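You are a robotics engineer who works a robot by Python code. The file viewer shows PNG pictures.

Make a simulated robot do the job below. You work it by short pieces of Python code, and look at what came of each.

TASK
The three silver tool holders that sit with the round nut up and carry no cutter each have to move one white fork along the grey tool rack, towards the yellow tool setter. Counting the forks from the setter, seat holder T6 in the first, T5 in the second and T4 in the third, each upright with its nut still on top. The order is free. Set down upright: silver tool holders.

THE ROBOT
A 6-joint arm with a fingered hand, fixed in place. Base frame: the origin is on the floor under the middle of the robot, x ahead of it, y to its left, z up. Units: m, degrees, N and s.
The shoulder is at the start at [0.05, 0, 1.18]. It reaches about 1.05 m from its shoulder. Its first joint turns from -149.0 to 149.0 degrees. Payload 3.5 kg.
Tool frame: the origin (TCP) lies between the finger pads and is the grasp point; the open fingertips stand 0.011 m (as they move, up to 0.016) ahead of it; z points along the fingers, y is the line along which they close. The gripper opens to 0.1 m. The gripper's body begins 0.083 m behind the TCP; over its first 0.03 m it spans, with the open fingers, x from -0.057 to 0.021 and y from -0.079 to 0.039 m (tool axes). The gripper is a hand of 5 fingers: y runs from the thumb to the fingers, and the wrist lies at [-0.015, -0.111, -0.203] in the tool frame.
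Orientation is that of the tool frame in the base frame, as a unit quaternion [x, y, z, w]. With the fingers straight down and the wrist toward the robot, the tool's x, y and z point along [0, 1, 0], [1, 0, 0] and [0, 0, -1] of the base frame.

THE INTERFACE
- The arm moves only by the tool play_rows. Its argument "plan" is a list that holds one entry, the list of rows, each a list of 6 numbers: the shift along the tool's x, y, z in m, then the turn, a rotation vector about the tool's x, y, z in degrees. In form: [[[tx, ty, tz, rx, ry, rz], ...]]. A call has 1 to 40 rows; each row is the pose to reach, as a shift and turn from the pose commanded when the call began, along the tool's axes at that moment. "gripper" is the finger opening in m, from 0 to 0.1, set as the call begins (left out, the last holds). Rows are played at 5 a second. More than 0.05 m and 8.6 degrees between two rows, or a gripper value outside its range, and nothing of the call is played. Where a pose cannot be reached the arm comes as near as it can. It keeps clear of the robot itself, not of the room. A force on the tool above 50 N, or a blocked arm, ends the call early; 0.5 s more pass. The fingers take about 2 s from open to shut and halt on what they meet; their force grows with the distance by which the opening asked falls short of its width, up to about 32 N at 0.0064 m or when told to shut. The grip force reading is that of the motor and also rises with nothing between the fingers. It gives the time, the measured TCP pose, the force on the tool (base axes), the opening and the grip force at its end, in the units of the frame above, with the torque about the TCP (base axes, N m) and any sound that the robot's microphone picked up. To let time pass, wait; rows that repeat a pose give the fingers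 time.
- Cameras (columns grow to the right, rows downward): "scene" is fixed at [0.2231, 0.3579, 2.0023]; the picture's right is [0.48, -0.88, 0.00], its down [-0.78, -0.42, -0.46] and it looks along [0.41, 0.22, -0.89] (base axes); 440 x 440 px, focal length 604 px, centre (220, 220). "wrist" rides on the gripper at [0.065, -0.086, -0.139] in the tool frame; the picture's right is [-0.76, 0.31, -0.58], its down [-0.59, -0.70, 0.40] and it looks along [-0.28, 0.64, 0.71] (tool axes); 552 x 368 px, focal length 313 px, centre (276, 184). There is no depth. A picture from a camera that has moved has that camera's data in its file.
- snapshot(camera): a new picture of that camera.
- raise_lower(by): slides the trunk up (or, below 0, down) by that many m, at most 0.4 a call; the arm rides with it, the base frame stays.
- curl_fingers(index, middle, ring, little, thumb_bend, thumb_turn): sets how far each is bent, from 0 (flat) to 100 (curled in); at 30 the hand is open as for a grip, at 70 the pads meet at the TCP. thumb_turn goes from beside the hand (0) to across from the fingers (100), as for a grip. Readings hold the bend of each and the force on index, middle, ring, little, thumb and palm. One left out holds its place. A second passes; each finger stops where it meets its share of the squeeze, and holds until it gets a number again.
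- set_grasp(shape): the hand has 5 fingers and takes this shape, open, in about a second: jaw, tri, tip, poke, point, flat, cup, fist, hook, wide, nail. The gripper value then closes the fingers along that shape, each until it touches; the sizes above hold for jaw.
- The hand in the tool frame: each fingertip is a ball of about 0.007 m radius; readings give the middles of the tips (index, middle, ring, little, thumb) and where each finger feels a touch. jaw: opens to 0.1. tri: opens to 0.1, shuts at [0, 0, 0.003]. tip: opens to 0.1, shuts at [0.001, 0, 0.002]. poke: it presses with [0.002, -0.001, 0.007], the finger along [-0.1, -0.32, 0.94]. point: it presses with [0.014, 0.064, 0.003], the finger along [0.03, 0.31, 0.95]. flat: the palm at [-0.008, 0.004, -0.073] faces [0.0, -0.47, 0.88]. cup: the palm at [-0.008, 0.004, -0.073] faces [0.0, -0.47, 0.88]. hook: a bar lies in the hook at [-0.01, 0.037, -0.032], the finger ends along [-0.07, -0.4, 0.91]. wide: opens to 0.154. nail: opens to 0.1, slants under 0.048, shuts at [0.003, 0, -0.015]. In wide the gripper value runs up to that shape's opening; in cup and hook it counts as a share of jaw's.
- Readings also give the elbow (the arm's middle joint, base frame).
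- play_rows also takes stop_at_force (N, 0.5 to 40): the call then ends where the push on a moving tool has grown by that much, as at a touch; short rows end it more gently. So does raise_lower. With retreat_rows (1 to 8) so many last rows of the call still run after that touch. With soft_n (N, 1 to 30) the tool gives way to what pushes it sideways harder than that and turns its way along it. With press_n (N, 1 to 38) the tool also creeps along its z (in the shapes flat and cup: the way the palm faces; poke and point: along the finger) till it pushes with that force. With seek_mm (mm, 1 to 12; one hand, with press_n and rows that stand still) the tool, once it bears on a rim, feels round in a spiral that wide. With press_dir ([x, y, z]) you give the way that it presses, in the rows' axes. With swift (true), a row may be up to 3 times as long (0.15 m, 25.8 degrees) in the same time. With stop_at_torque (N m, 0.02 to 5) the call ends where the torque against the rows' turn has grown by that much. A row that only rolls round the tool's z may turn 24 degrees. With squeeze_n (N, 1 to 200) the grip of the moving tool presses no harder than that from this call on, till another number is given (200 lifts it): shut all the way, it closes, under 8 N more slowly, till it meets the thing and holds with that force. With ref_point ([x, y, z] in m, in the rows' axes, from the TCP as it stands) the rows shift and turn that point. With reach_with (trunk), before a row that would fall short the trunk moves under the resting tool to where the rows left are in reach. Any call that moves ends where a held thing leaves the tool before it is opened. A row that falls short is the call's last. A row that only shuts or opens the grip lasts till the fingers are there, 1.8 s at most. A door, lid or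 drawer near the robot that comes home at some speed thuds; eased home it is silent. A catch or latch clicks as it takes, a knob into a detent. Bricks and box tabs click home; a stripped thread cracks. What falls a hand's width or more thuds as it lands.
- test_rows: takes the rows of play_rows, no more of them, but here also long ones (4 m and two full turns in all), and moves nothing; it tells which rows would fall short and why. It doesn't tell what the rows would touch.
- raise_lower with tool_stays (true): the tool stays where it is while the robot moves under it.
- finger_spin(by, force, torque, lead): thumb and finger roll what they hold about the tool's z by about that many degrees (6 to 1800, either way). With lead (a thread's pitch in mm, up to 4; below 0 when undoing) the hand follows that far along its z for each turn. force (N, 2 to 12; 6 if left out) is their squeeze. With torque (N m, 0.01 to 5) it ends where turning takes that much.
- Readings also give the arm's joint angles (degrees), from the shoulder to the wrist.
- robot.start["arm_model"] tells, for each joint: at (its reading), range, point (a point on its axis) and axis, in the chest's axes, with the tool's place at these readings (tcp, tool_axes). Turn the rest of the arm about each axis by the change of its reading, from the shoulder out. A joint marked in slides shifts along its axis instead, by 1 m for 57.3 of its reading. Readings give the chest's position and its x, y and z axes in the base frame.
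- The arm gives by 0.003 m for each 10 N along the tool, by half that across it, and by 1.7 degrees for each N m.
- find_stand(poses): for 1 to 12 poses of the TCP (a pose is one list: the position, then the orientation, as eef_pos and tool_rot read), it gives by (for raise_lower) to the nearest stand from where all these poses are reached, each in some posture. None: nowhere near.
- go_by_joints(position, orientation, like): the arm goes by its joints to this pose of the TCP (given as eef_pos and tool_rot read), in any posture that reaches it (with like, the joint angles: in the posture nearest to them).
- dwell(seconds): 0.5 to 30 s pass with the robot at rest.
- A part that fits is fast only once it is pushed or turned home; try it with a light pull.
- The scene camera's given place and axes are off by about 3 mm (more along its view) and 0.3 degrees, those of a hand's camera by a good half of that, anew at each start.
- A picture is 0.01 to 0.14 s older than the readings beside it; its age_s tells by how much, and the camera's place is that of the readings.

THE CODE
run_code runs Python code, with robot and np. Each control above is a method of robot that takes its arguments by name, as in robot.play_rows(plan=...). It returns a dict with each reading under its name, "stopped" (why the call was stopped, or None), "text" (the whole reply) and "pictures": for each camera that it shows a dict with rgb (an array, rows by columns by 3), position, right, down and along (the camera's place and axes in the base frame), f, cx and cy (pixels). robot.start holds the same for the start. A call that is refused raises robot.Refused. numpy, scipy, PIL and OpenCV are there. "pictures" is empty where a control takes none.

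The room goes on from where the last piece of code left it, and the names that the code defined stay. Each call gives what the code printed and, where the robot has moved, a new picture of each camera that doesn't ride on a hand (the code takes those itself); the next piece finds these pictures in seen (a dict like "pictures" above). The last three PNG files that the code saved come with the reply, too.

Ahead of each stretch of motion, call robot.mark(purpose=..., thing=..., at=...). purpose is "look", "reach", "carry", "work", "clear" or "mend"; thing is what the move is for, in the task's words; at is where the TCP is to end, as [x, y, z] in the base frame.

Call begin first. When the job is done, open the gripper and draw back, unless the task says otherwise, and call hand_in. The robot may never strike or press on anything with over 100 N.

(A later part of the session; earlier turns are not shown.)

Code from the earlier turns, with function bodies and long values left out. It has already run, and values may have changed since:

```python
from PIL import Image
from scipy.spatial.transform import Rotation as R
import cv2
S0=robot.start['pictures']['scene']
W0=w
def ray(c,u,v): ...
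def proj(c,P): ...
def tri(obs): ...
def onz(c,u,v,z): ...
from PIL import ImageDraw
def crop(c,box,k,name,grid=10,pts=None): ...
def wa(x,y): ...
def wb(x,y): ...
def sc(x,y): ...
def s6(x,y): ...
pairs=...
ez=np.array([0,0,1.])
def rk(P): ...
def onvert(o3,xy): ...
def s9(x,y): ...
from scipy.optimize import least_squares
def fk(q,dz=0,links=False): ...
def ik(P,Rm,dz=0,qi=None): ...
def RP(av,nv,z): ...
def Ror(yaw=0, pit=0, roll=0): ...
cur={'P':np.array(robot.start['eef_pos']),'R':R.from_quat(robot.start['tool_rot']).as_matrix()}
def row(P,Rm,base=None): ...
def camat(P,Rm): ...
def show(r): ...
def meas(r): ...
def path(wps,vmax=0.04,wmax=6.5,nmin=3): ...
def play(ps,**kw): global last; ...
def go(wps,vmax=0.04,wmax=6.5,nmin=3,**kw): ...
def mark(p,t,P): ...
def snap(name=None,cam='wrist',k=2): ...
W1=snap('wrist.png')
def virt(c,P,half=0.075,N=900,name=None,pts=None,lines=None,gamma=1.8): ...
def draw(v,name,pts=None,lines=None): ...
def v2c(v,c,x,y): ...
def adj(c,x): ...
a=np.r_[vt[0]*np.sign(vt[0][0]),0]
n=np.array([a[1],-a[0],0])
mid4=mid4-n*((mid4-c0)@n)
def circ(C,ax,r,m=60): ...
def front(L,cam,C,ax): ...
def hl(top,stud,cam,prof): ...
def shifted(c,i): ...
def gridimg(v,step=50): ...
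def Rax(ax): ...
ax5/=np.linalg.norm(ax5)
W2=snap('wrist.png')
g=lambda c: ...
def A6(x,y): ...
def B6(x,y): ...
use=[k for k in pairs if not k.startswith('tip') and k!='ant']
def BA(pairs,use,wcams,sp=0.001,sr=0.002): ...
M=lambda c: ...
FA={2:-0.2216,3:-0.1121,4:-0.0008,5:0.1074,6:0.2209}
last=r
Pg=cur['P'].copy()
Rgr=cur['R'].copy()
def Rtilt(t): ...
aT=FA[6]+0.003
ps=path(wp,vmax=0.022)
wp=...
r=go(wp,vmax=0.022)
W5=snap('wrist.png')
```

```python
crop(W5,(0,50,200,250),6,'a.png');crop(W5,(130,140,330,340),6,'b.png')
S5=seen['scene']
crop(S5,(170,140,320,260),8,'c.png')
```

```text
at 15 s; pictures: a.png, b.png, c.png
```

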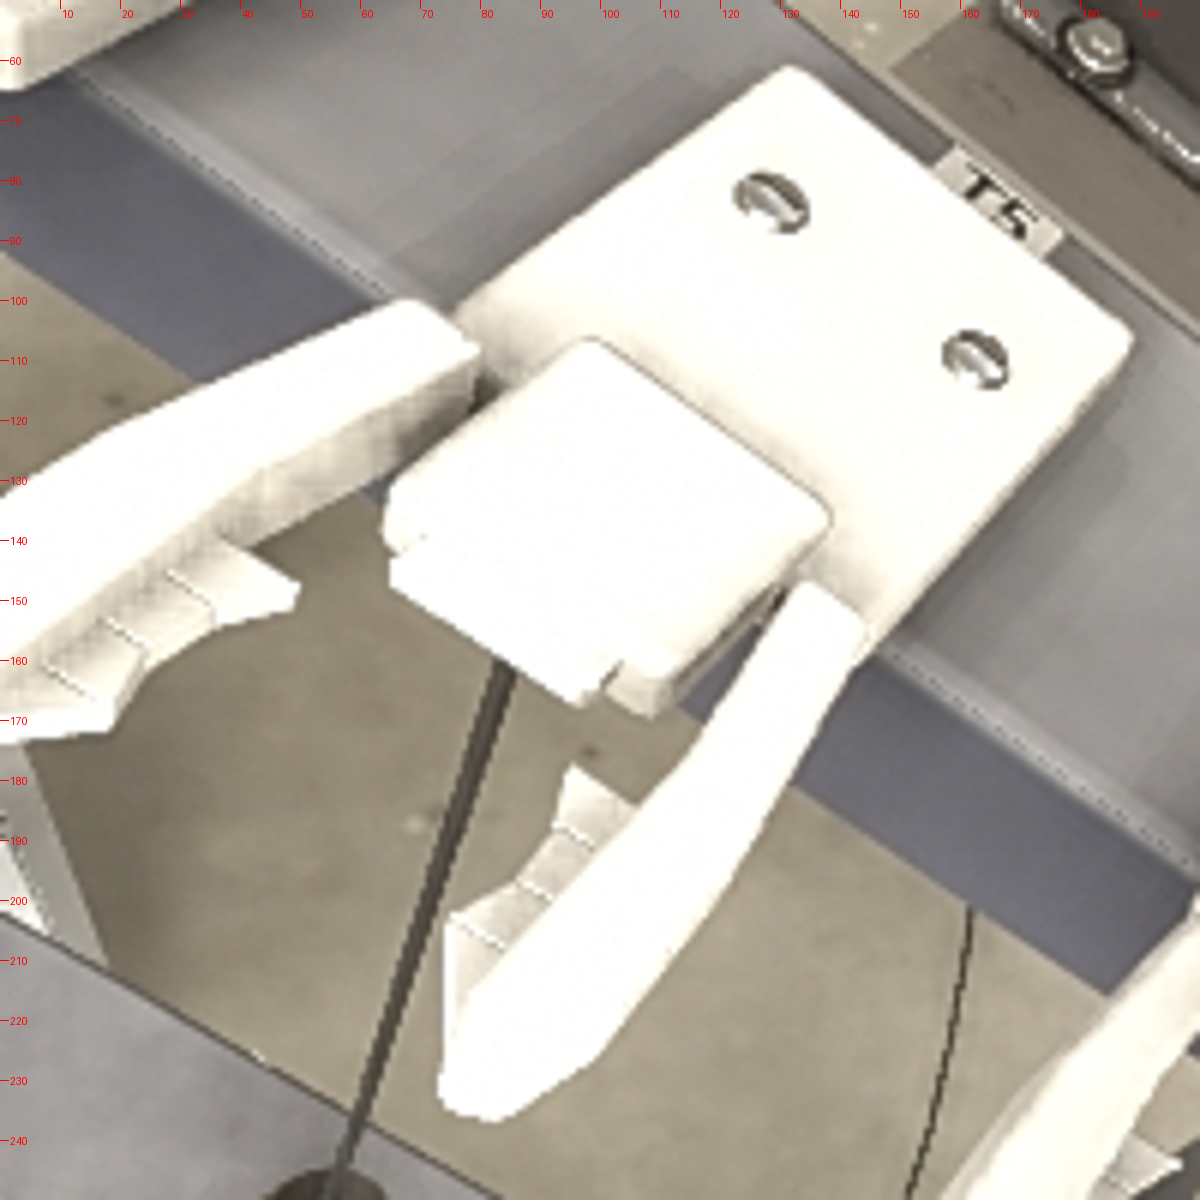

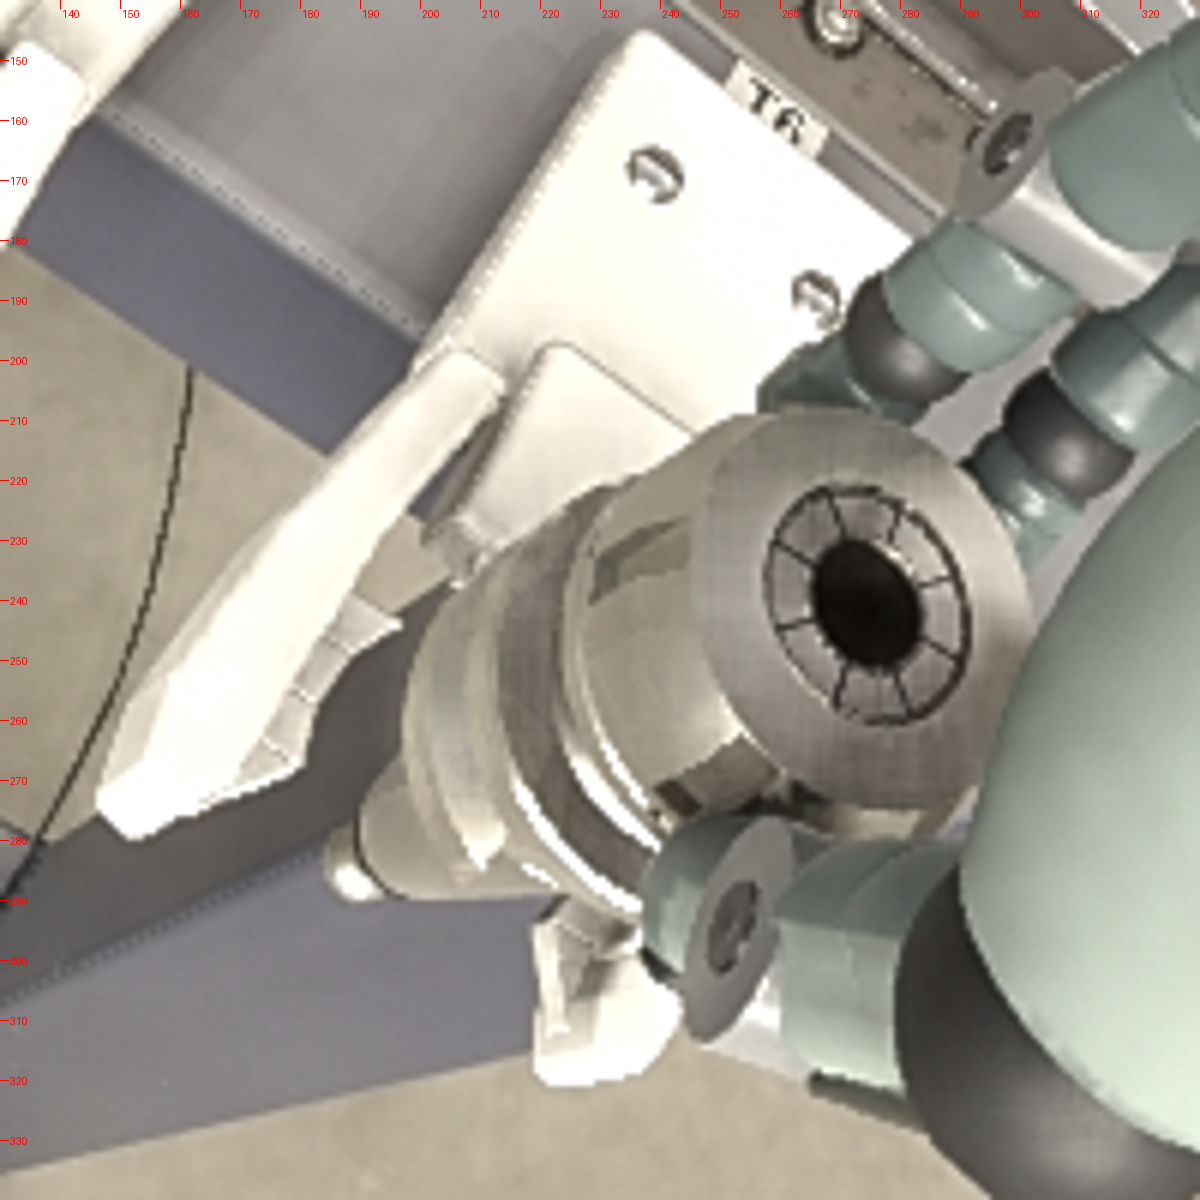

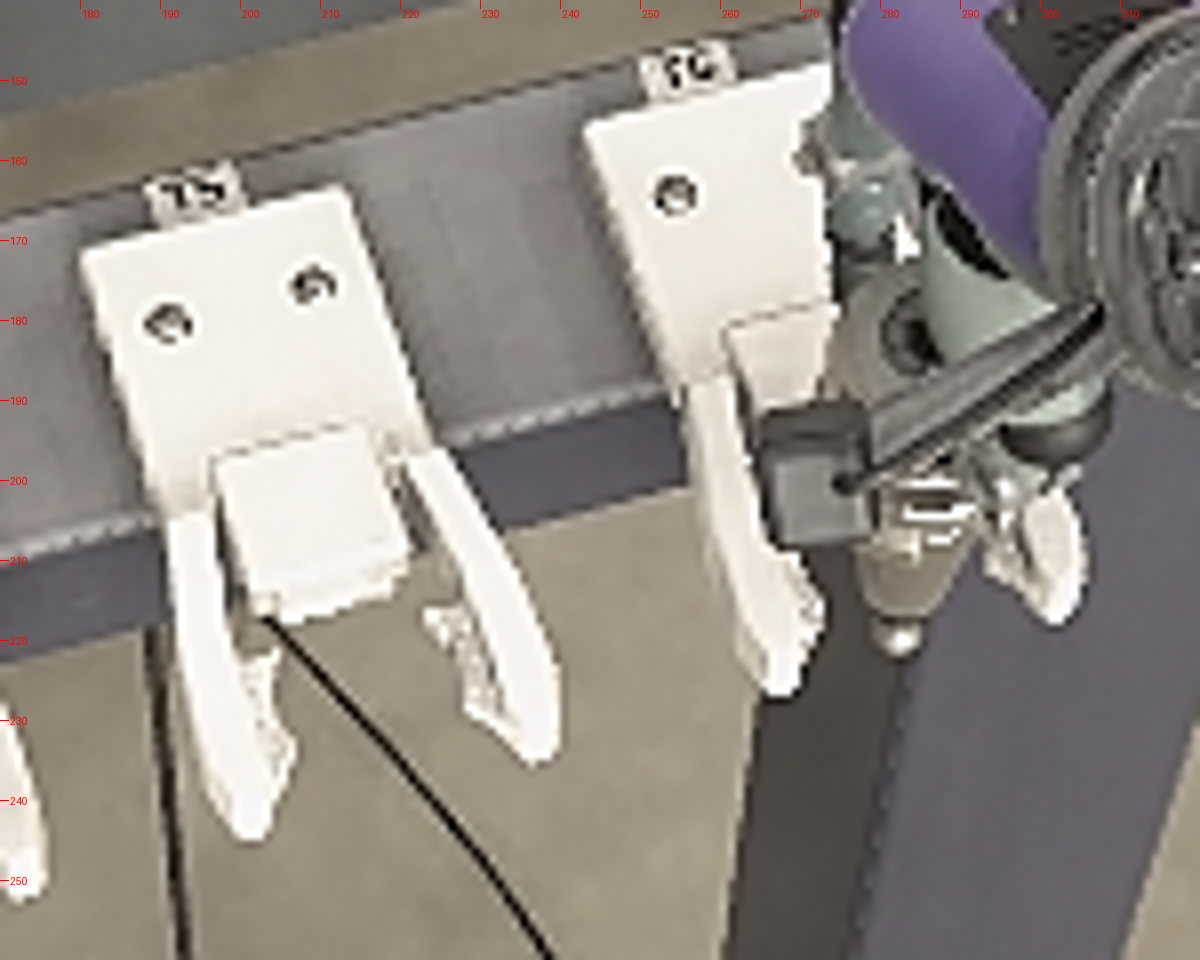

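```python
def A5(x,y): return (W5,x/6,50+y/6)
def B5(x,y): return (W5,130+x/6,140+y/6)
pairs['scr5L'].append(A5(772,202));pairs['scr5R'].append(A5(975,360));pairs['scr6L'].append(B5(655,174));pairs['scr6R'].append(B5(817,298));pairs['scr4R'].append((W5,74/2,26.5/2))
pairs['b1'].append((W5,136/2,689/2));pairs['b2'].append((W5,203/2,720/2))
CM,PB,xb=BA(pairs,use,[W0,W1,W2,W5])
for k in use[:15]: print(k,rk(PB[k]),np.round([proj(CM[id(c)],PB[k])-[u,v] for c,u,v in pairs[k]],1).tolist())
FA={3:rk(PB['scr3L']+PB['scr3R']-mid4)[0]/2,4:rk(PB['scr4L']+PB['scr4R']-mid4)[0]/2,5:rk(PB['scr5L']+PB['scr5R']-mid4)[0]/2,6:rk(PB['scr6L']+PB['scr6R']-mid4)[0]/2};print(FA)
S0c,W5c,W2c=CM[id(S0)],CM[id(W5)],CM[id(W2)]
w55,w56,s55,s56,w25=shifted(W5c,5),shifted(W5c,6),shifted(S0c,5),shifted(S0c,6),shifted(W2c,5)
a5=lambda x,y:(w55,x/6,50+y/6);b5=lambda x,y:(w56,130+x/6,140+y/6);c5=lambda x,y:(s55,170+x/8,140+y/8)
ft={'ribLback':[a5(300,585),b5(402,623),c5(278,648)],
'ribL2':[a5(215,603),b5(348,657)],
'ribL3':[a5(145,650),b5(313,708)],
'ribLfront':[a5(112,707),b5(303,760),c5(295,745)],
'ribRback':[a5(573,763),c5(425,612)],
'ribRfront':[a5(447,913),b5(537,925),c5(467,710)],
'armLroot':[a5(478,347),b5(503,385),c5(212,515)],
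'tongBL':[a5(590,338),b5(555,343),c5(212,460)],
'tongBR':[a5(832,517),c5(365,425)],
'keyL':[a5(390,565),b5(458,578),c5(283,622)],
'keyR':[a5(578,695),c5(390,592)],
'tongFR':[a5(657,685),c5(410,555)],
'armRroot':[a5(803,582),c5(405,457)],
}
for k,o in ft.items():
    P,e=tri(o);print(k,rk(P),np.array(e).tolist())
nutH,e=tri([(W5c,130+868/6,140+604/6),(S0c,170+918/8,140+331/8)]);print('nut',rk(nutH),e)
studH,e=tri([(W5c,130+358/6,140+868/6),(S0c,170+898/8,140+635/8)]);print('stud',rk(studH),e,np.linalg.norm(nutH-studH))
```

```text
cost 13.775663198677778 scene [ 0.0012 -0.0022 -0.001   0.0006 -0.0025  0.0006] wrist [-0.0006  0.0002 -0.0011 -0.0004  0.0011 -0.0008]
[[-0.0002 -0.0002  0.0004 -0.0009 -0.0004  0.0002]
 [-0.0001 -0.0003 -0.001   0.0013  0.0008  0.0004]
 [-0.0008  0.0014  0.0006 -0.0008 -0.0002 -0.0013]
 [ 0.0009 -0.0009 -0.0002  0.0004  0.0003  0.0003]]
nut3 [-0.1103  0.1065  1.1786] [[-0.0, -0.1], [0.1, 0.1]]
nut4 [0.0068 0.0964 1.1803] [[0.1, -0.5], [-0.0, 0.2], [-0.2, 0.0], [0.1, 0.1]]
nut5 [0.1141 0.0982 1.1818] [[-0.1, -0.6], [0.3, 0.1], [-0.1, 0.1]]
stud3 [-0.1102  0.1077  1.0568] [[-0.0, -0.2], [-0.0, -0.7], [-0.3, 0.3]]
stud4 [-0.019   0.097   1.0627] [[0.1, -0.0], [-0.2, -0.7], [-0.3, 0.3]]
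stud5 [0.0909 0.0941 1.0615] [[0.0, -0.2], [-0.2, -0.4], [-0.1, 0.3]]
scr2R [-0.2054 -0.      1.1259] [[-0.1, 0.2], [0.0, -0.1]]
scr3R [-0.0957  0.0004  1.1258] [[0.0, 0.0], [-0.1, 0.2], [0.3, -0.2], [-0.1, 0.1]]
scr4L [-0.0165  0.0005  1.1258] [[0.0, 0.1], [-0.0, -0.0], [0.1, -0.2], [-0.1, 0.1]]
scr4R [0.0155 0.0003 1.1258] [[-0.1, 0.4], [0.0, -0.1], [-0.1, 0.2], [0.1, -0.1], [-0.0, -0.1]]
scr5L [0.0916 0.0003 1.1259] [[-0.0, 0.1], [0.0, 0.2], [0.0, -0.1], [0.0, -0.2], [-0.0, 0.2]]
scr5R [0.1235 0.     1.1258] [[0.3, 0.0], [-0.0, 0.0], [-0.1, 0.1], [0.1, -0.1]]
scr6L [0.2049 0.0001 1.1258] [[0.0, 0.3], [-0.1, -0.1], [0.1, -0.0], [-0.0, -0.0]]
scr6R [ 0.2371 -0.0001  1.1259] [[-0.2, 0.5], [0.0, -0.1], [0.1, -0.1]]
drill2 [-0.2207  0.0959  0.9844] [[0.1, 0.4], [-0.2, -0.4]]
{3: np.float64(-0.1117126878356134), 4: np.float64(-0.000501967896116792), 5: np.float64(0.10755897152655176), 6: np.float64(0.22101222292303926)}
ribLback [-0.0155  0.0829  1.1268] [[0.2, -0.0], [0.7, 0.0], [-0.2, 0.3]]
ribL2 [-0.0195  0.0898  1.1262] [[-0.5, 0.4], [0.3, -0.5]]
ribL3 [-0.0201  0.0976  1.1263] [[-0.2, 0.2], [0.1, -0.2]]
ribLfront [-0.0179  0.1039  1.1259] [[0.2, 0.1], [-0.3, 0.6], [-0.2, -0.2]]
ribRback [0.016  0.0837 1.1282] [[-0.1, 0.1], [-0.0, -0.1]]
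ribRfront [0.0176 0.1048 1.1246] [[-0.8, 2.3], [0.4, -0.1], [-0.6, -0.6]]
armLroot [-0.021   0.0516  1.134 ] [[-0.7, 0.7], [0.5, 0.5], [-0.4, -0.4]]
tongBL [-0.0165  0.0362  1.1271] [[-0.0, 0.2], [0.5, -0.1], [-0.2, 0.2]]
tongBR [0.0171 0.0367 1.127 ] [[-0.4, 0.2], [0.0, -0.2]]
keyL [-0.0121  0.0743  1.1245] [[-0.0, 0.1], [-0.9, 1.5], [-0.3, -0.8]]
keyR [0.0109 0.0754 1.1252] [[-0.3, 0.4], [-0.0, -0.2]]
tongFR [0.0167 0.0708 1.1294] [[-0.0, 0.0], [0.0, -0.0]]
armRroot [0.0212 0.052  1.1358] [[0.3, -0.3], [0.0, 0.2]]
nut [0.2169 0.1013 1.22  ] [array([ 0.3, -3.6]), array([0.8, 0.9])]
stud [0.2251 0.098  1.0886] [array([ 0., -0.]), array([0., 0.])] 0.13167691388132577
at 15 s; pictures: none, as the robot has not moved
```

```python
def ontop(c,u,v,stud,L=0.1225):
    o,d=ray(c,u,v);b=d@(o-stud);t=-b-np.sqrt(b*b-((o-stud)@(o-stud)-L*L));return o+t*d
nutH=ontop(W5c,130+868/6,140+604/6,studH);print(rk(nutH),proj(S0c,nutH))
d=nutH-studH;print('tilt a,n',np.degrees(np.arctan2(d@a,d[2])),np.degrees(np.arctan2(d@n,d[2])))
fl=nutH-d/np.linalg.norm(d)*0.051;print('flange bottom',rk(fl))
prof=[(0,0.0185),(0.019,0.021),(0.029,0.023),(0.051,0.023),(0.101,0.0085)]
V=virt(W5c,RP(FA[6],0.095,1.165),half=0.055,gamma=1.5);draw(V,'a.png',lines=hl(nutH,studH,V,prof),pts=[nutH,studH])
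s=dict(S0c);s['rgb']=S5['rgb']
V=virt(s,RP(FA[6],0.095,1.15),half=0.07,gamma=1.5);draw(V,'b.png',lines=hl(nutH,studH,V,prof),pts=[nutH,studH])
Pm,Rm=meas(last);print(rk(Pm),rk(cur['P']),Rm[:,2]@a,Rm[:,2]@n)
```

```text
[0.2218 0.0972 1.2111] [287.1735 182.2687]
tilt a,n -1.5157375639630937 -0.3614121538417322
flange bottom [0.2232 0.0975 1.1601]
[0.2212 0.0961 1.202 ] [0.2229 0.098  1.203 ] 0.00400645938863653 -0.00599546756255627
at 15 s; pictures: a.png, b.png
```

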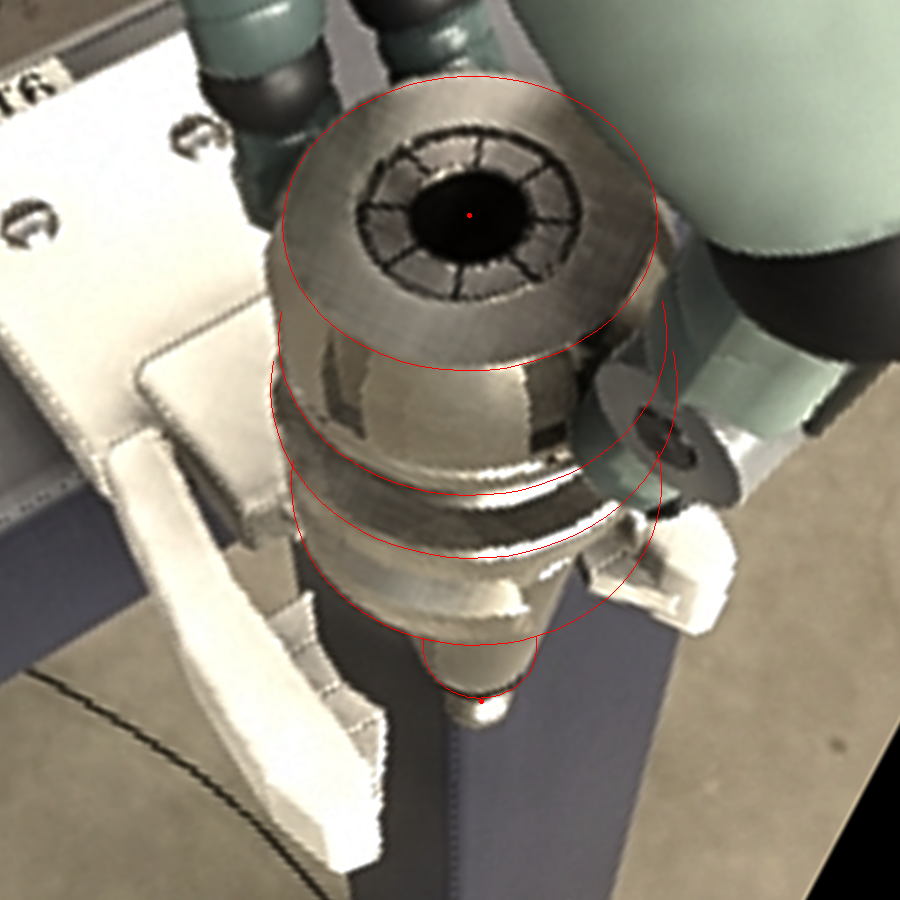

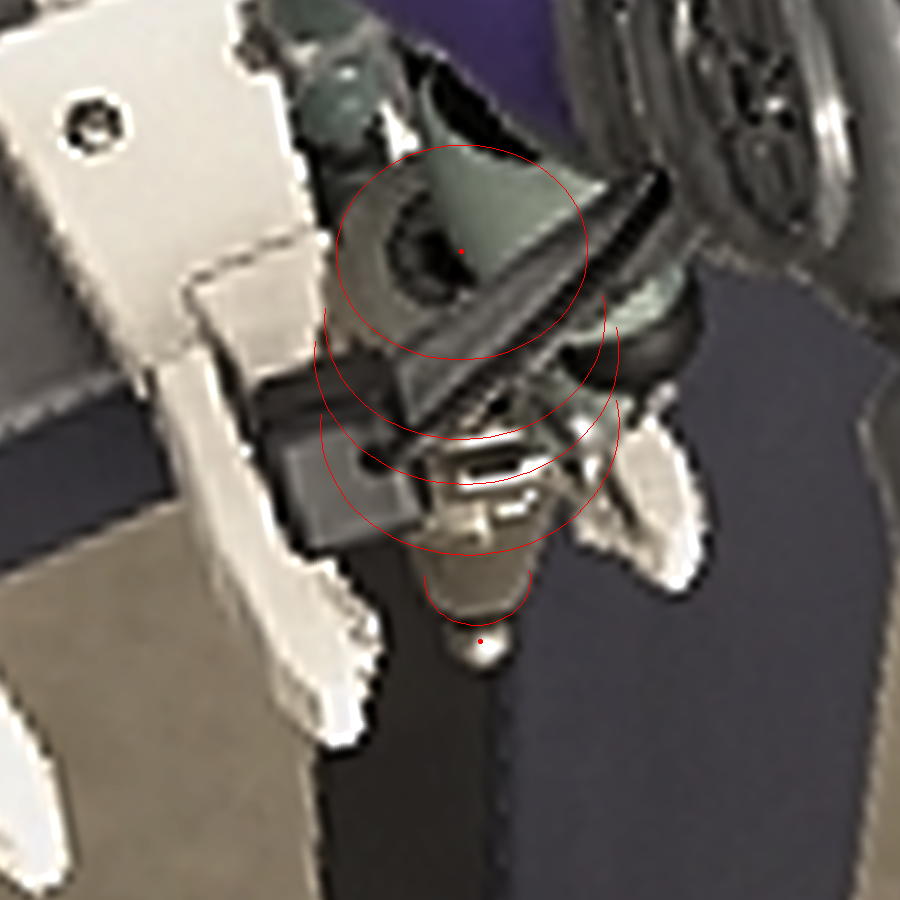

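```python
def lower_plan(fl,axh,target_a,target_n,zs,nal=3):
    axh=axh/np.linalg.norm(axh);rv=np.cross(axh,ez);P0,R0=cur['P'].copy(),cur['R'].copy();f0=rk(fl);ps=[]
    for j,z in enumerate(zs):
        s=min(1,(j+1)/nal);Q=R.from_rotvec(rv*s).as_matrix()
        f=RP(f0[0]+s*(target_a-f0[0]),f0[1]+s*(target_n-f0[1]),z)
        ps.append((f+Q@(P0-fl),Q@R0))
    return ps
ps=lower_plan(fl,d,FA[6],0.096,[1.155,1.150,1.145,1.141,1.138,1.136,1.134,1.132,1.130,1.1285,1.127,1.1255,1.124,1.123,1.122])
r=play(ps,stop_at_force=4)
print(r['text'])
W6=snap('wrist.png')
```

```text
clock: 18.0 | eef_pos: [0.6971, 0.5009, 1.1731] | wrist_force: [2.3, 0.3, -3.2] | wrist_torque: [0.01, 0.0, -0.02] | opening: 0.0241 | grip_force: 30.6 | finger forces: [18.4, 17.6, 0.1, 0.0, 27.9, 0.0] | stopped: stopped in row 12: the force on the tool changed by as much as was asked; the commanded pose now lies on the row's line, as far along as the tool got | rack [0.2211 0.0956 1.1731]
    ['touch: [[0.0068, 0.0179, 0.0041], [-0.0057, 0.015, 0.0039], -, -, [0.0019, -0.0229, 0.0032]]', "joints allow a turn about the tool's z of: [90.0, -50.0]", "stopped in row 12: the force on the tool changed by as much as was asked; the commanded pose now lies on the row's line, as far along as the tool got"]
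clock: 18.0
eef_pos: [0.6971, 0.5009, 1.1731]
tool_rot: [0.38, 0.925, 0.007, -0.01]
wrist_force: [2.3, 0.3, -3.2]
wrist_torque: [0.01, 0.0, -0.02]
opening: 0.0241
grip_force: 30.6
shape: tri
bend: [58.0, 61.0, 100.0, 100.0, 55.0, 100.0]
finger forces: [18.4, 17.6, 0.1, 0.0, 27.9, 0.0]
fingertips: [[0.0075, 0.0218, 0.0041], [-0.0087, 0.0181, 0.0042], [-0.023, -0.0199, -0.0541], [-0.0318, -0.018, -0.0628], [0.0021, -0.0267, 0.003]]
touch: [[0.0068, 0.0179, 0.0041], [-0.0057, 0.015, 0.0039], -, -, [0.0019, -0.0229, 0.0032]]
joint angles: [-34.8, 105.5, 0.0, 14.5, 7.9, -68.7, -10.4]
elbow: [0.5503, 0.3493, 1.3466]
joints allow a turn about the tool's z of: [90.0, -50.0]
trunk travel left (down, up): [-0.675, 0.035]
chest position: [0.0015, 0.0031, 1.1797]
chest axes: [[1.0, 0.0, -0.0012], [0.0, 1.0, -0.0019], [0.0012, 0.0019, 1.0]]
stopped in row 12: the force on the tool changed by as much as was asked; the commanded pose now lies on the row's line, as far along as the tool got
at 18 s; pictures: scene, wrist.png
```

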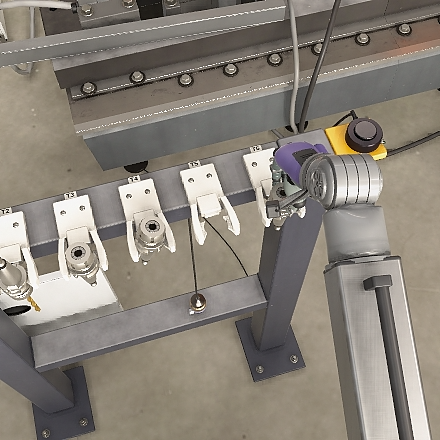

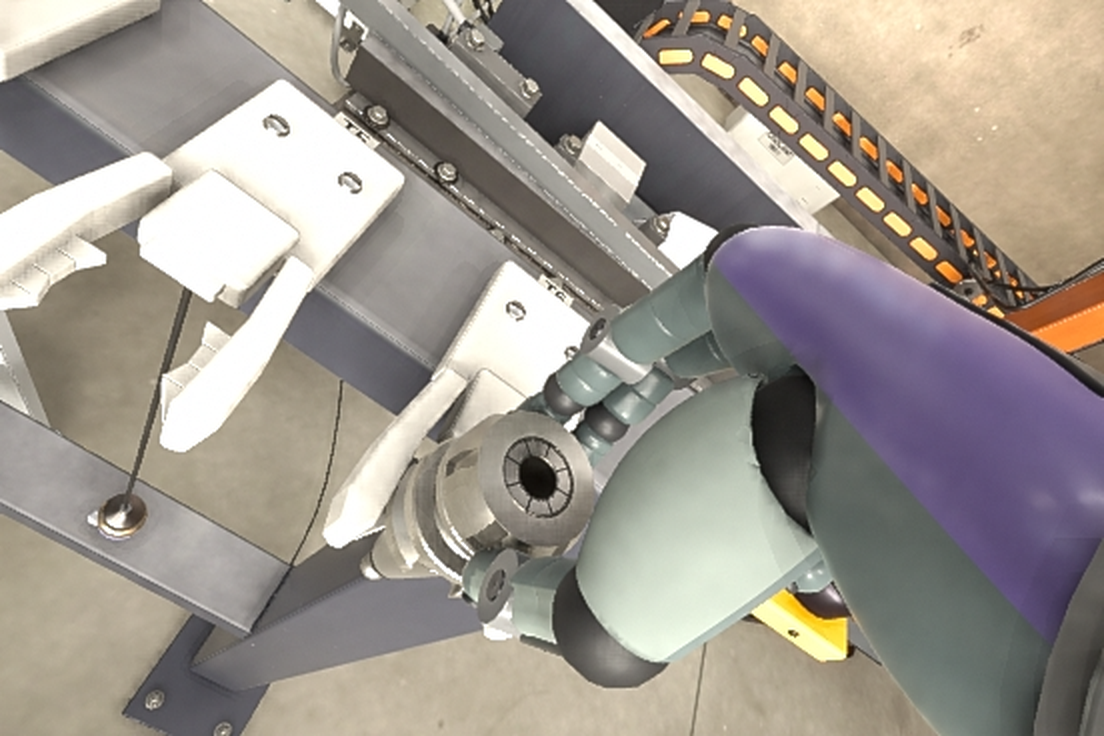

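```python
S6=seen['scene']
def findscr(c,cc,k,rad=9):
    u,v=proj(cc,PB[k]);g=cv2.cvtColor(c['rgb'],cv2.COLOR_RGB2GRAY).astype(float)
    for it in range(2):
        x0,y0=int(u)-rad,int(v)-rad
        if x0<0 or y0<0: return None
        p=g[y0:y0+2*rad+1,x0:x0+2*rad+1];m=(p<np.median(p)-40)
        if m.sum()<6: return None
        ys,xs=np.nonzero(m);u=x0+(xs.min()+xs.max()+1)/2;v=y0+(ys.min()+ys.max()+1)/2
    return u,v
def calib(c,keys,extra=()):
    c0=adj(c,xb[6:12]);ob=[(PB[k],findscr(c,c0,k)) for k in keys];ob=[o for o in ob if o[1] is not None]+list(extra)
    f=lambda x:np.r_[np.concatenate([(proj(adj(c0,x),P)-uv)/0.4 for P,uv in ob]),x/[.001,.001,.001,.0015,.0015,.0015]]
    s=least_squares(f,np.zeros(6),x_scale=0.001);print('calib',len(ob),s.x,np.round(f(s.x)[:-6]*0.4,1));return adj(c0,s.x)
W6c=calib(W6,['scr5L','scr5R','scr6L'])
crop(W6,(130,140,330,340),6,'a.png')
crop(S6,(230,140,330,260),9,'b.png')
```

```text
calib 3 [ 0.0008 -0.0005 -0.0002  0.0003  0.0004  0.0003] [ 0.1  0.  -0.1 -0.2  0.1  0.1]
at 18 s; pictures: a.png, b.png
```

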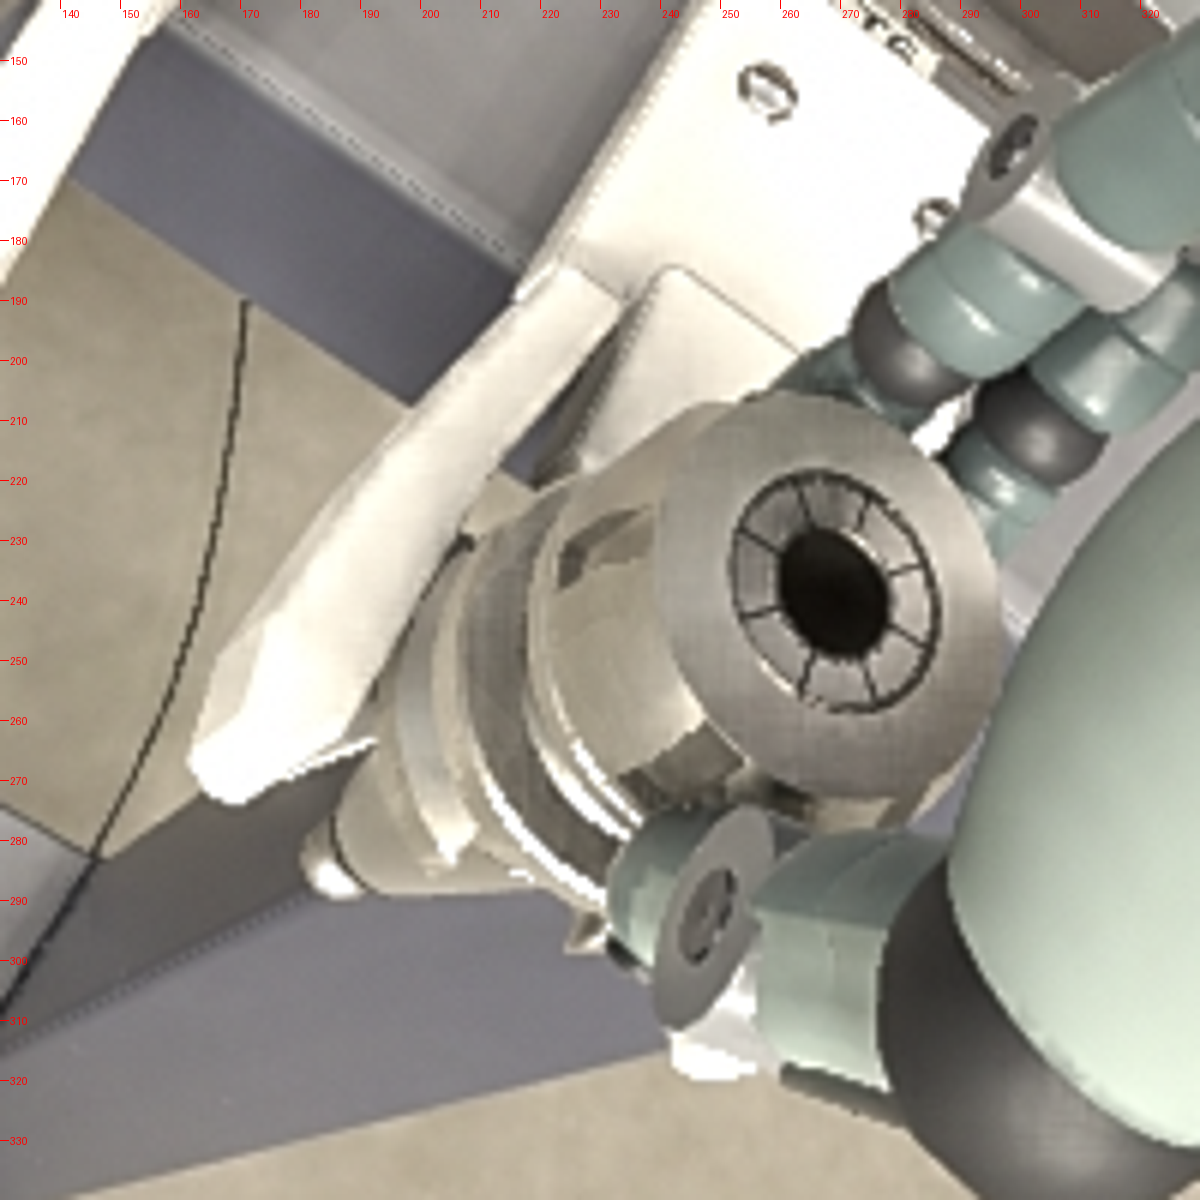

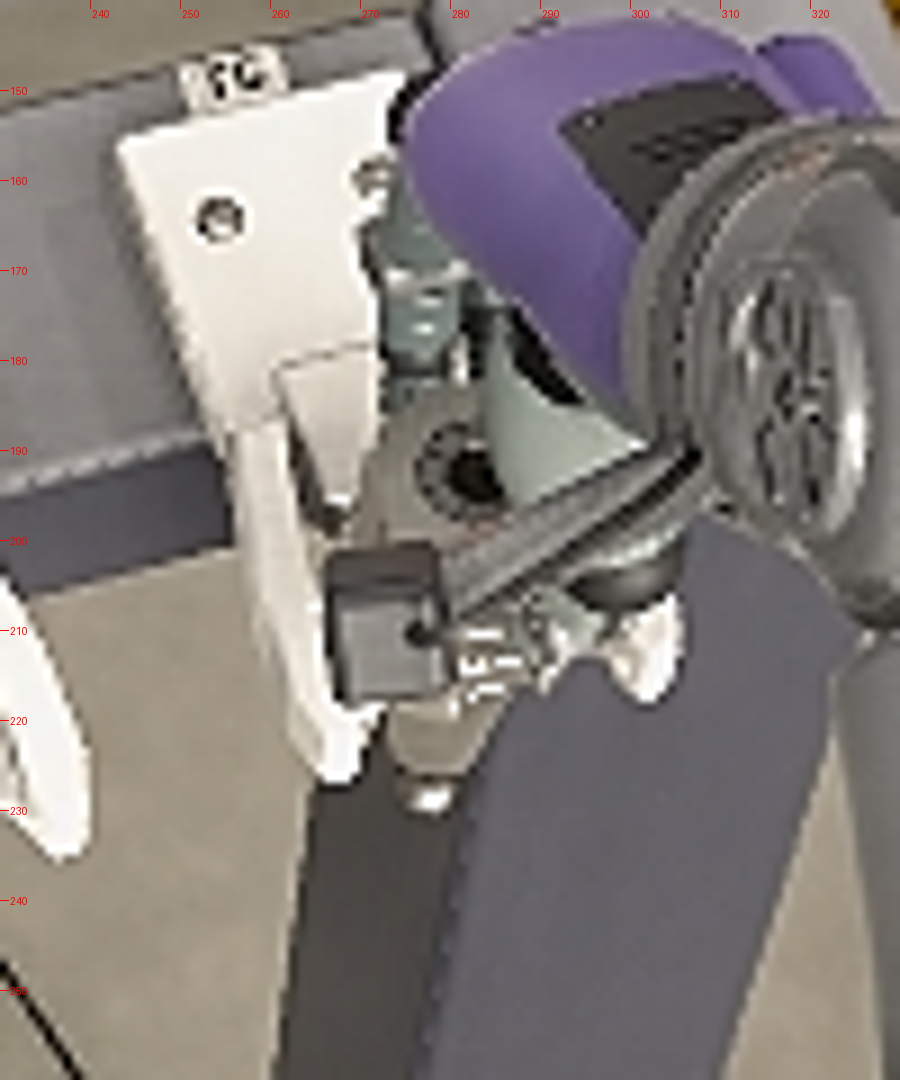

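```python
def hpose(wc,wn,ws,sn,ss):
    st,e1=tri([(wc,*ws),(S0c,*ss)])
    nu=ontop(wc,*wn,st)
    if sn is not None:
        nu2,e2=tri([(wc,*wn),(S0c,*sn)]);print('nut by two views',rk(nu2),e2)
    d=nu-st;d/=np.linalg.norm(d);fl=nu-0.051*d
    print('stud',rk(st),e1,'nut',rk(nu),'tilt a,n',np.degrees(np.arctan2(d@a,d[2])).round(2),np.degrees(np.arctan2(d@n,d[2])).round(2),'flange',rk(fl))
    return nu,st,d,fl
nu,st,d,fl=hpose(W6c,(130+835/6,140+592/6),(130+338/6,140+863/6),(230+477/9,140+474/9),(230+428/9,140+793/9))
V=virt(W6c,RP(FA[6],0.095,1.145),half=0.05,gamma=2.5);draw(V,'a.png',lines=hl(nu,st,V,prof),pts=[nu,st]);draw(V,'b.png')
# top view of the emptied fork, mapped at the arms' top
def ortho(c,av,z,half=0.045,N=900,gamma=3):
    U,Vv=np.meshgrid(np.linspace(-half,half,N),np.linspace(-half,half,N))
    D=RP(av,0.085,z)+U[...,None]*a+Vv[...,None]*n
    uv=proj(c,D).astype(np.float32)-0.5;img=cv2.remap(c['rgb'],uv[...,0],uv[...,1],cv2.INTER_CUBIC)
    im=Image.fromarray((255*(img/255.)**gamma).astype(np.uint8));dr=ImageDraw.Draw(im);k=N/2/half
    cy=N/2+0.011*k
    for r_ in(0.023,): dr.ellipse([N/2-r_*k,cy-r_*k,N/2+r_*k,cy+r_*k],outline='red')
    return np.array(im)
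Image.fromarray(np.hstack([ortho(W6c,FA[5],1.135,N=700),ortho(W6c,FA[5],1.1265,N=700)])).save('c.png')
```

```text
nut by two views [0.2185 0.0962 1.1794] [array([ 0., -0.]), array([0., 0.])]
stud [0.2203 0.095  1.0525] [array([0.4, 0.3]), array([-0.2,  0.1])] nut [0.2204 0.0933 1.175 ] tilt a,n 0.02 -0.79 flange [0.2204 0.094  1.124 ]
at 18 s; pictures: a.png, b.png, c.png
```

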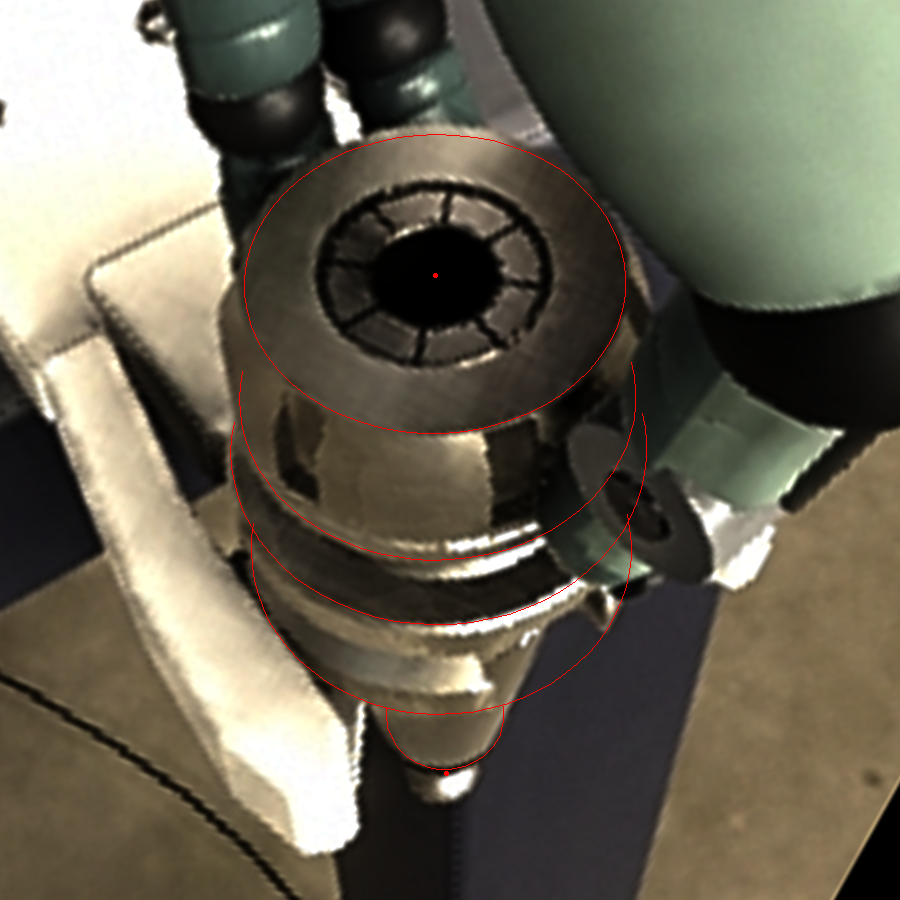

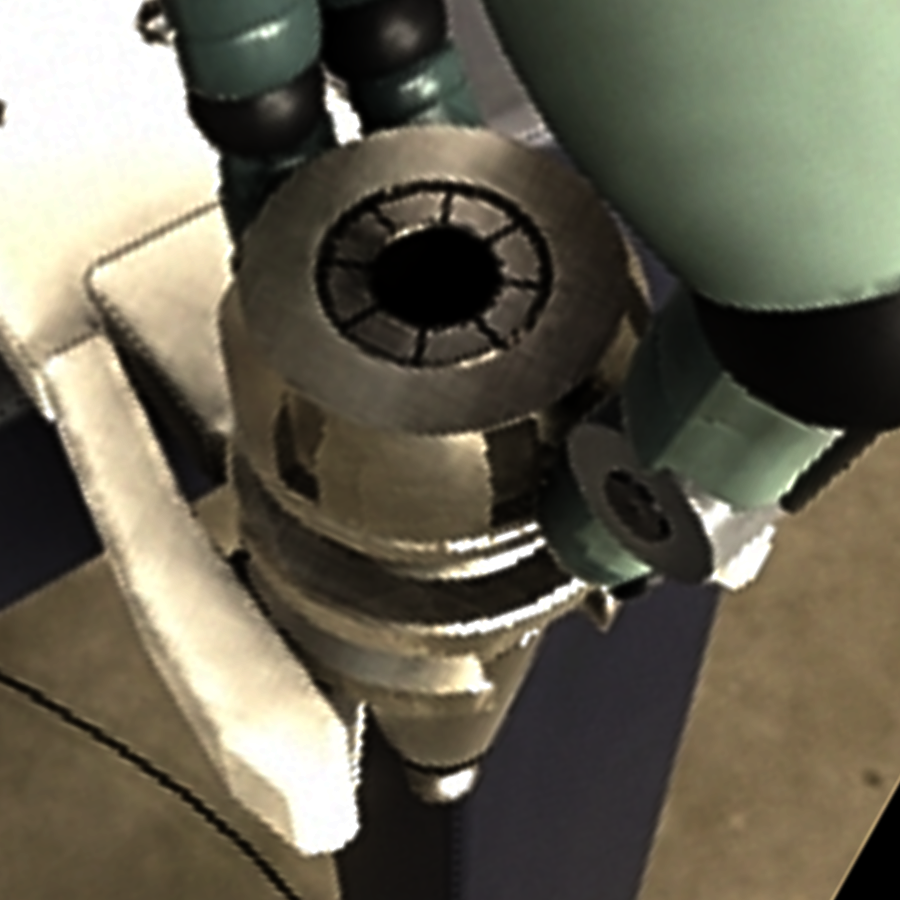

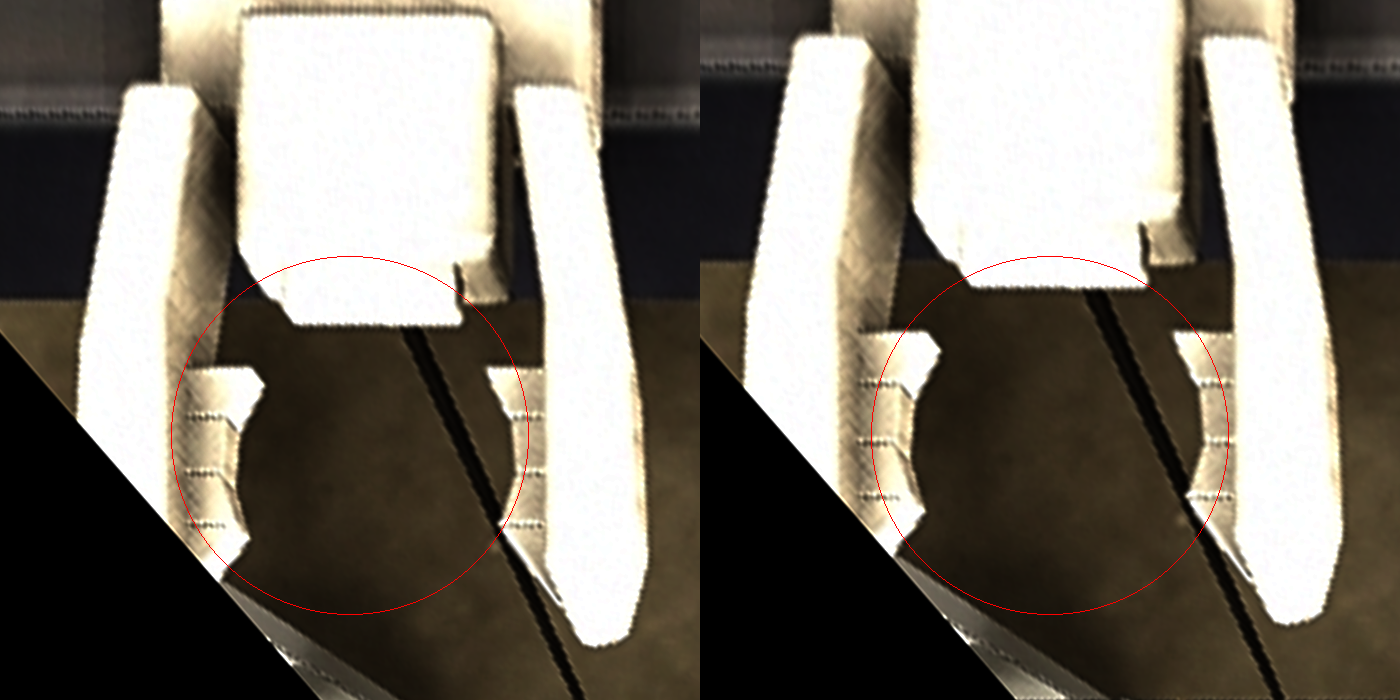

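```python
from scipy.ndimage import map_coordinates,gaussian_filter
def ringpts(c,C,ax,r_,w=0.0012,m=72):
    g=cv2.cvtColor(c['rgb'],cv2.COLOR_RGB2GRAY).astype(float);out=[]
    rs=np.linspace(r_-w,r_+w,25);U=np.array([proj(c,circ(C,ax,x,m+1)[:-1]) for x in rs])
    I=map_coordinates(g,[U[...,1]-.5,U[...,0]-.5],order=3)
    for j in range(m):
        k=np.argmin(I[:,j])
        if 2<k<22 and min(I[0,j],I[-1,j])-I[k,j]>25: out.append(U[k,j])
    return np.array(out)
def ringfit(c,C,ax,r_,freer=False):
    for it in range(3):
        uv=ringpts(c,C,ax,r_,w=0.0012 if it==0 else 0.0008)
        def f(x):
            Cc,rr=(C0+x[:3],r0+x[3]) if freer else (C0+x[:3],r0);res=[]
            for u,v in uv:
                o,d=ray(c,u,v);P=o+d*((Cc-o)@ax)/(d@ax);res.append((np.linalg.norm(P-Cc)-rr)/np.linalg.norm(P-o)*c['f'])
            if freer: res.append(x[:3]@ray(c,*uv.mean(0))[1]*1e5)
            return np.array(res)
        C0,r0=C,r_;s=least_squares(f,np.zeros(4 if freer else 3),x_scale=1e-3,loss='soft_l1',f_scale=0.3)
        C=C0+s.x[:3];r_=r0+(s.x[3] if freer else 0)
    return C,r_,len(uv),np.std(s.fun)
ax4=PB['nut4']-PB['stud4'];ax4/=np.linalg.norm(ax4);ax5=PB['nut5']-PB['stud5'];ax5/=np.linalg.norm(ax5)
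for c,C,ax in((W2c,PB['nut5'],ax5),(W2c,PB['nut4'],ax4),(CM[id(W1)],PB['nut4'],ax4)):
    o=ringfit(c,C,ax,0.0107,True);print(rk(o[0]),o[1:])
RR=ringfit(W2c,PB['nut5'],ax5,0.0107,True)[1]
o=ringfit(W5c,nutH,ez,RR);print('W5',rk(o[0]),o[1:])
o=ringfit(W6c,onz(W6c,130+835/6,140+592/6,1.181),ez,RR);print('W6',rk(o[0]),o[1:])
def studfrom(c,uv,top,L=0.1225):
    o,d=ray(c,*uv);b=d@(o-top);t=-b+np.sqrt(b*b-((o-top)@(o-top)-L*L));return o+t*d
def report(nu,st):
    d=nu-st;d/=np.linalg.norm(d);fl=nu-0.051*d
    print('nut',rk(nu),'stud',rk(st),'tilt a,n',np.degrees(np.arctan2(d@a,d[2])).round(2),np.degrees(np.arctan2(d@n,d[2])).round(2),'flange',rk(fl));return d,fl
nu=o[0];st=studfrom(W6c,(130+338/6,140+863/6),nu);d,fl=report(nu,st);print(proj(S0c,st),(230+428/9,140+793/9))
```

```text
[0.1143 0.098  1.1819] (np.float64(0.010614157431767062), 57, np.float64(0.16487212645879545))
[0.007  0.0962 1.1803] (np.float64(0.010814710174999095), 59, np.float64(0.13915844981684572))
[0.0069 0.0964 1.1803] (np.float64(0.010682434765725118), 23, np.float64(0.121660075356056))
W5 [0.2215 0.0975 1.212 ] (np.float64(0.010614157431767062), 54, np.float64(0.2885604969625391))
W6 [0.2189 0.0955 1.1789] (np.float64(0.010614157431767062), 60, np.float64(0.21887853605777358))
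nut [0.2189 0.0955 1.1789] stud [0.2191 0.0963 1.0564] tilt a,n -0.09 -0.37 flange [0.2189 0.0958 1.1279]
[277.0873 227.9943] (277.55555555555554, 228.11111111111111)
at 18 s; pictures: none, as the robot has not moved
```

```python
ims=[]
for c,C in((W2c,PB['nut5']),(W5c,nutH),(W6c,nu)):
    axx=ax5 if c is W2c else ez
    o=ringfit(c,C,axx,RR);uv=ringpts(c,o[0],axx,RR)
    print(M(c).T@(o[0]-c['position']),c['position'],uv.min(0),uv.max(0))
    crop(c,(235,200,310,280),7,'t.png',grid=0,pts=uv);ims.append(np.array(Image.open('t.png')))
Image.fromarray(np.hstack(ims)).save('a.png')
print(W6['position'],W5['position'],W6['age_s'],last['eef_pos'])
```

```text
[-0.0015  0.0309  0.1689] [0.5279 0.5378 1.322 ] [256.5957 222.421 ] [288.9231 261.2862]
[-0.0005  0.0298  0.1661] [0.5892 0.4838 1.3416] [257.7894 221.8168] [291.1781 260.3502]
[-0.0034  0.0288  0.1662] [0.5931 0.4824 1.3114] [252.2172 218.9747] [286.0184 258.2273]
[0.5938 0.4825 1.3102] [0.5898 0.4836 1.3403] 0.043 [0.6971, 0.5009, 1.1731]
at 18 s; pictures: t.png, a.png
```

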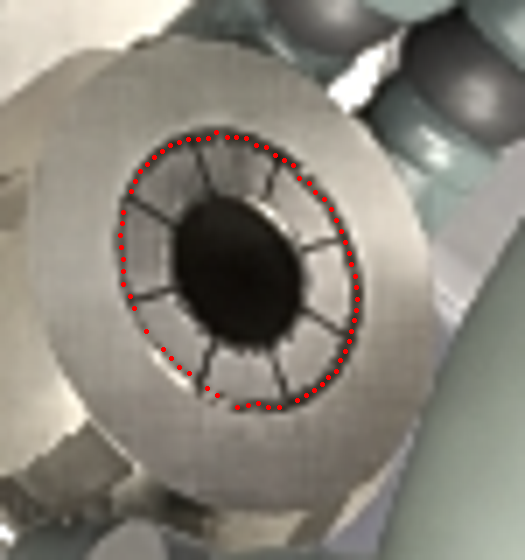

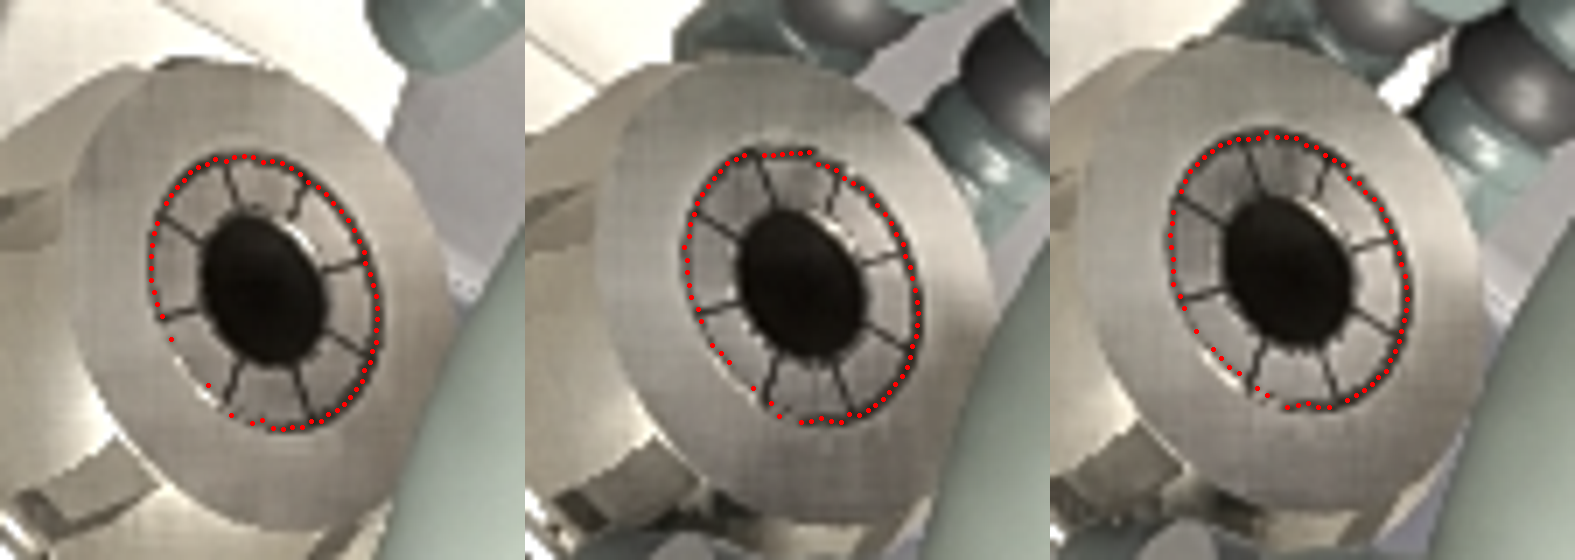

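```python
r=robot.dwell(seconds=0.5);last=r;show(r);F=np.array(r['mean force']);print('F a,n,z',F@a,F@n,F[2]);print(r['fingertips'])
W7=snap();W7c=calib(W7,['scr5L','scr5R','scr6L'])
o=ringfit(W7c,nu,ez,RR);print(rk(o[0]),o[1:])
```

```text
clock: 18.5 | eef_pos: [0.697, 0.5009, 1.1732] | wrist_force: [0.8, -0.1, -4.3] | wrist_torque: [-0.03, -0.02, 0.01] | opening: 0.0241 | grip_force: 30.4 | finger forces: [18.3, 17.6, 0.0, 0.0, 27.9, 0.0] | stopped: None | rack [0.221  0.0957 1.1732]
    ['mean force: [0.86, -0.4, -3.24]', 'touch: [[0.007, 0.018, 0.004], [-0.0061, 0.0153, 0.0045], -, -, [0.0034, -0.023, 0.0027]]']
F a,n,z 0.8915741418762144 -0.3235669166303809 -3.24
[[0.0075, 0.0218, 0.0041], [-0.0087, 0.0181, 0.0042], [-0.023, -0.0199, -0.0541], [-0.0318, -0.018, -0.0628], [0.0021, -0.0267, 0.003]]
calib 3 [ 0.0006 -0.0006 -0.0002  0.0005  0.0004 -0.0003] [-0.2  0.2  0.1 -0.   0.2 -0.2]
[0.2186 0.0956 1.179 ] (np.float64(0.010614157431767062), 60, np.float64(0.23682561170159583))
at 19 s; pictures: scene
```

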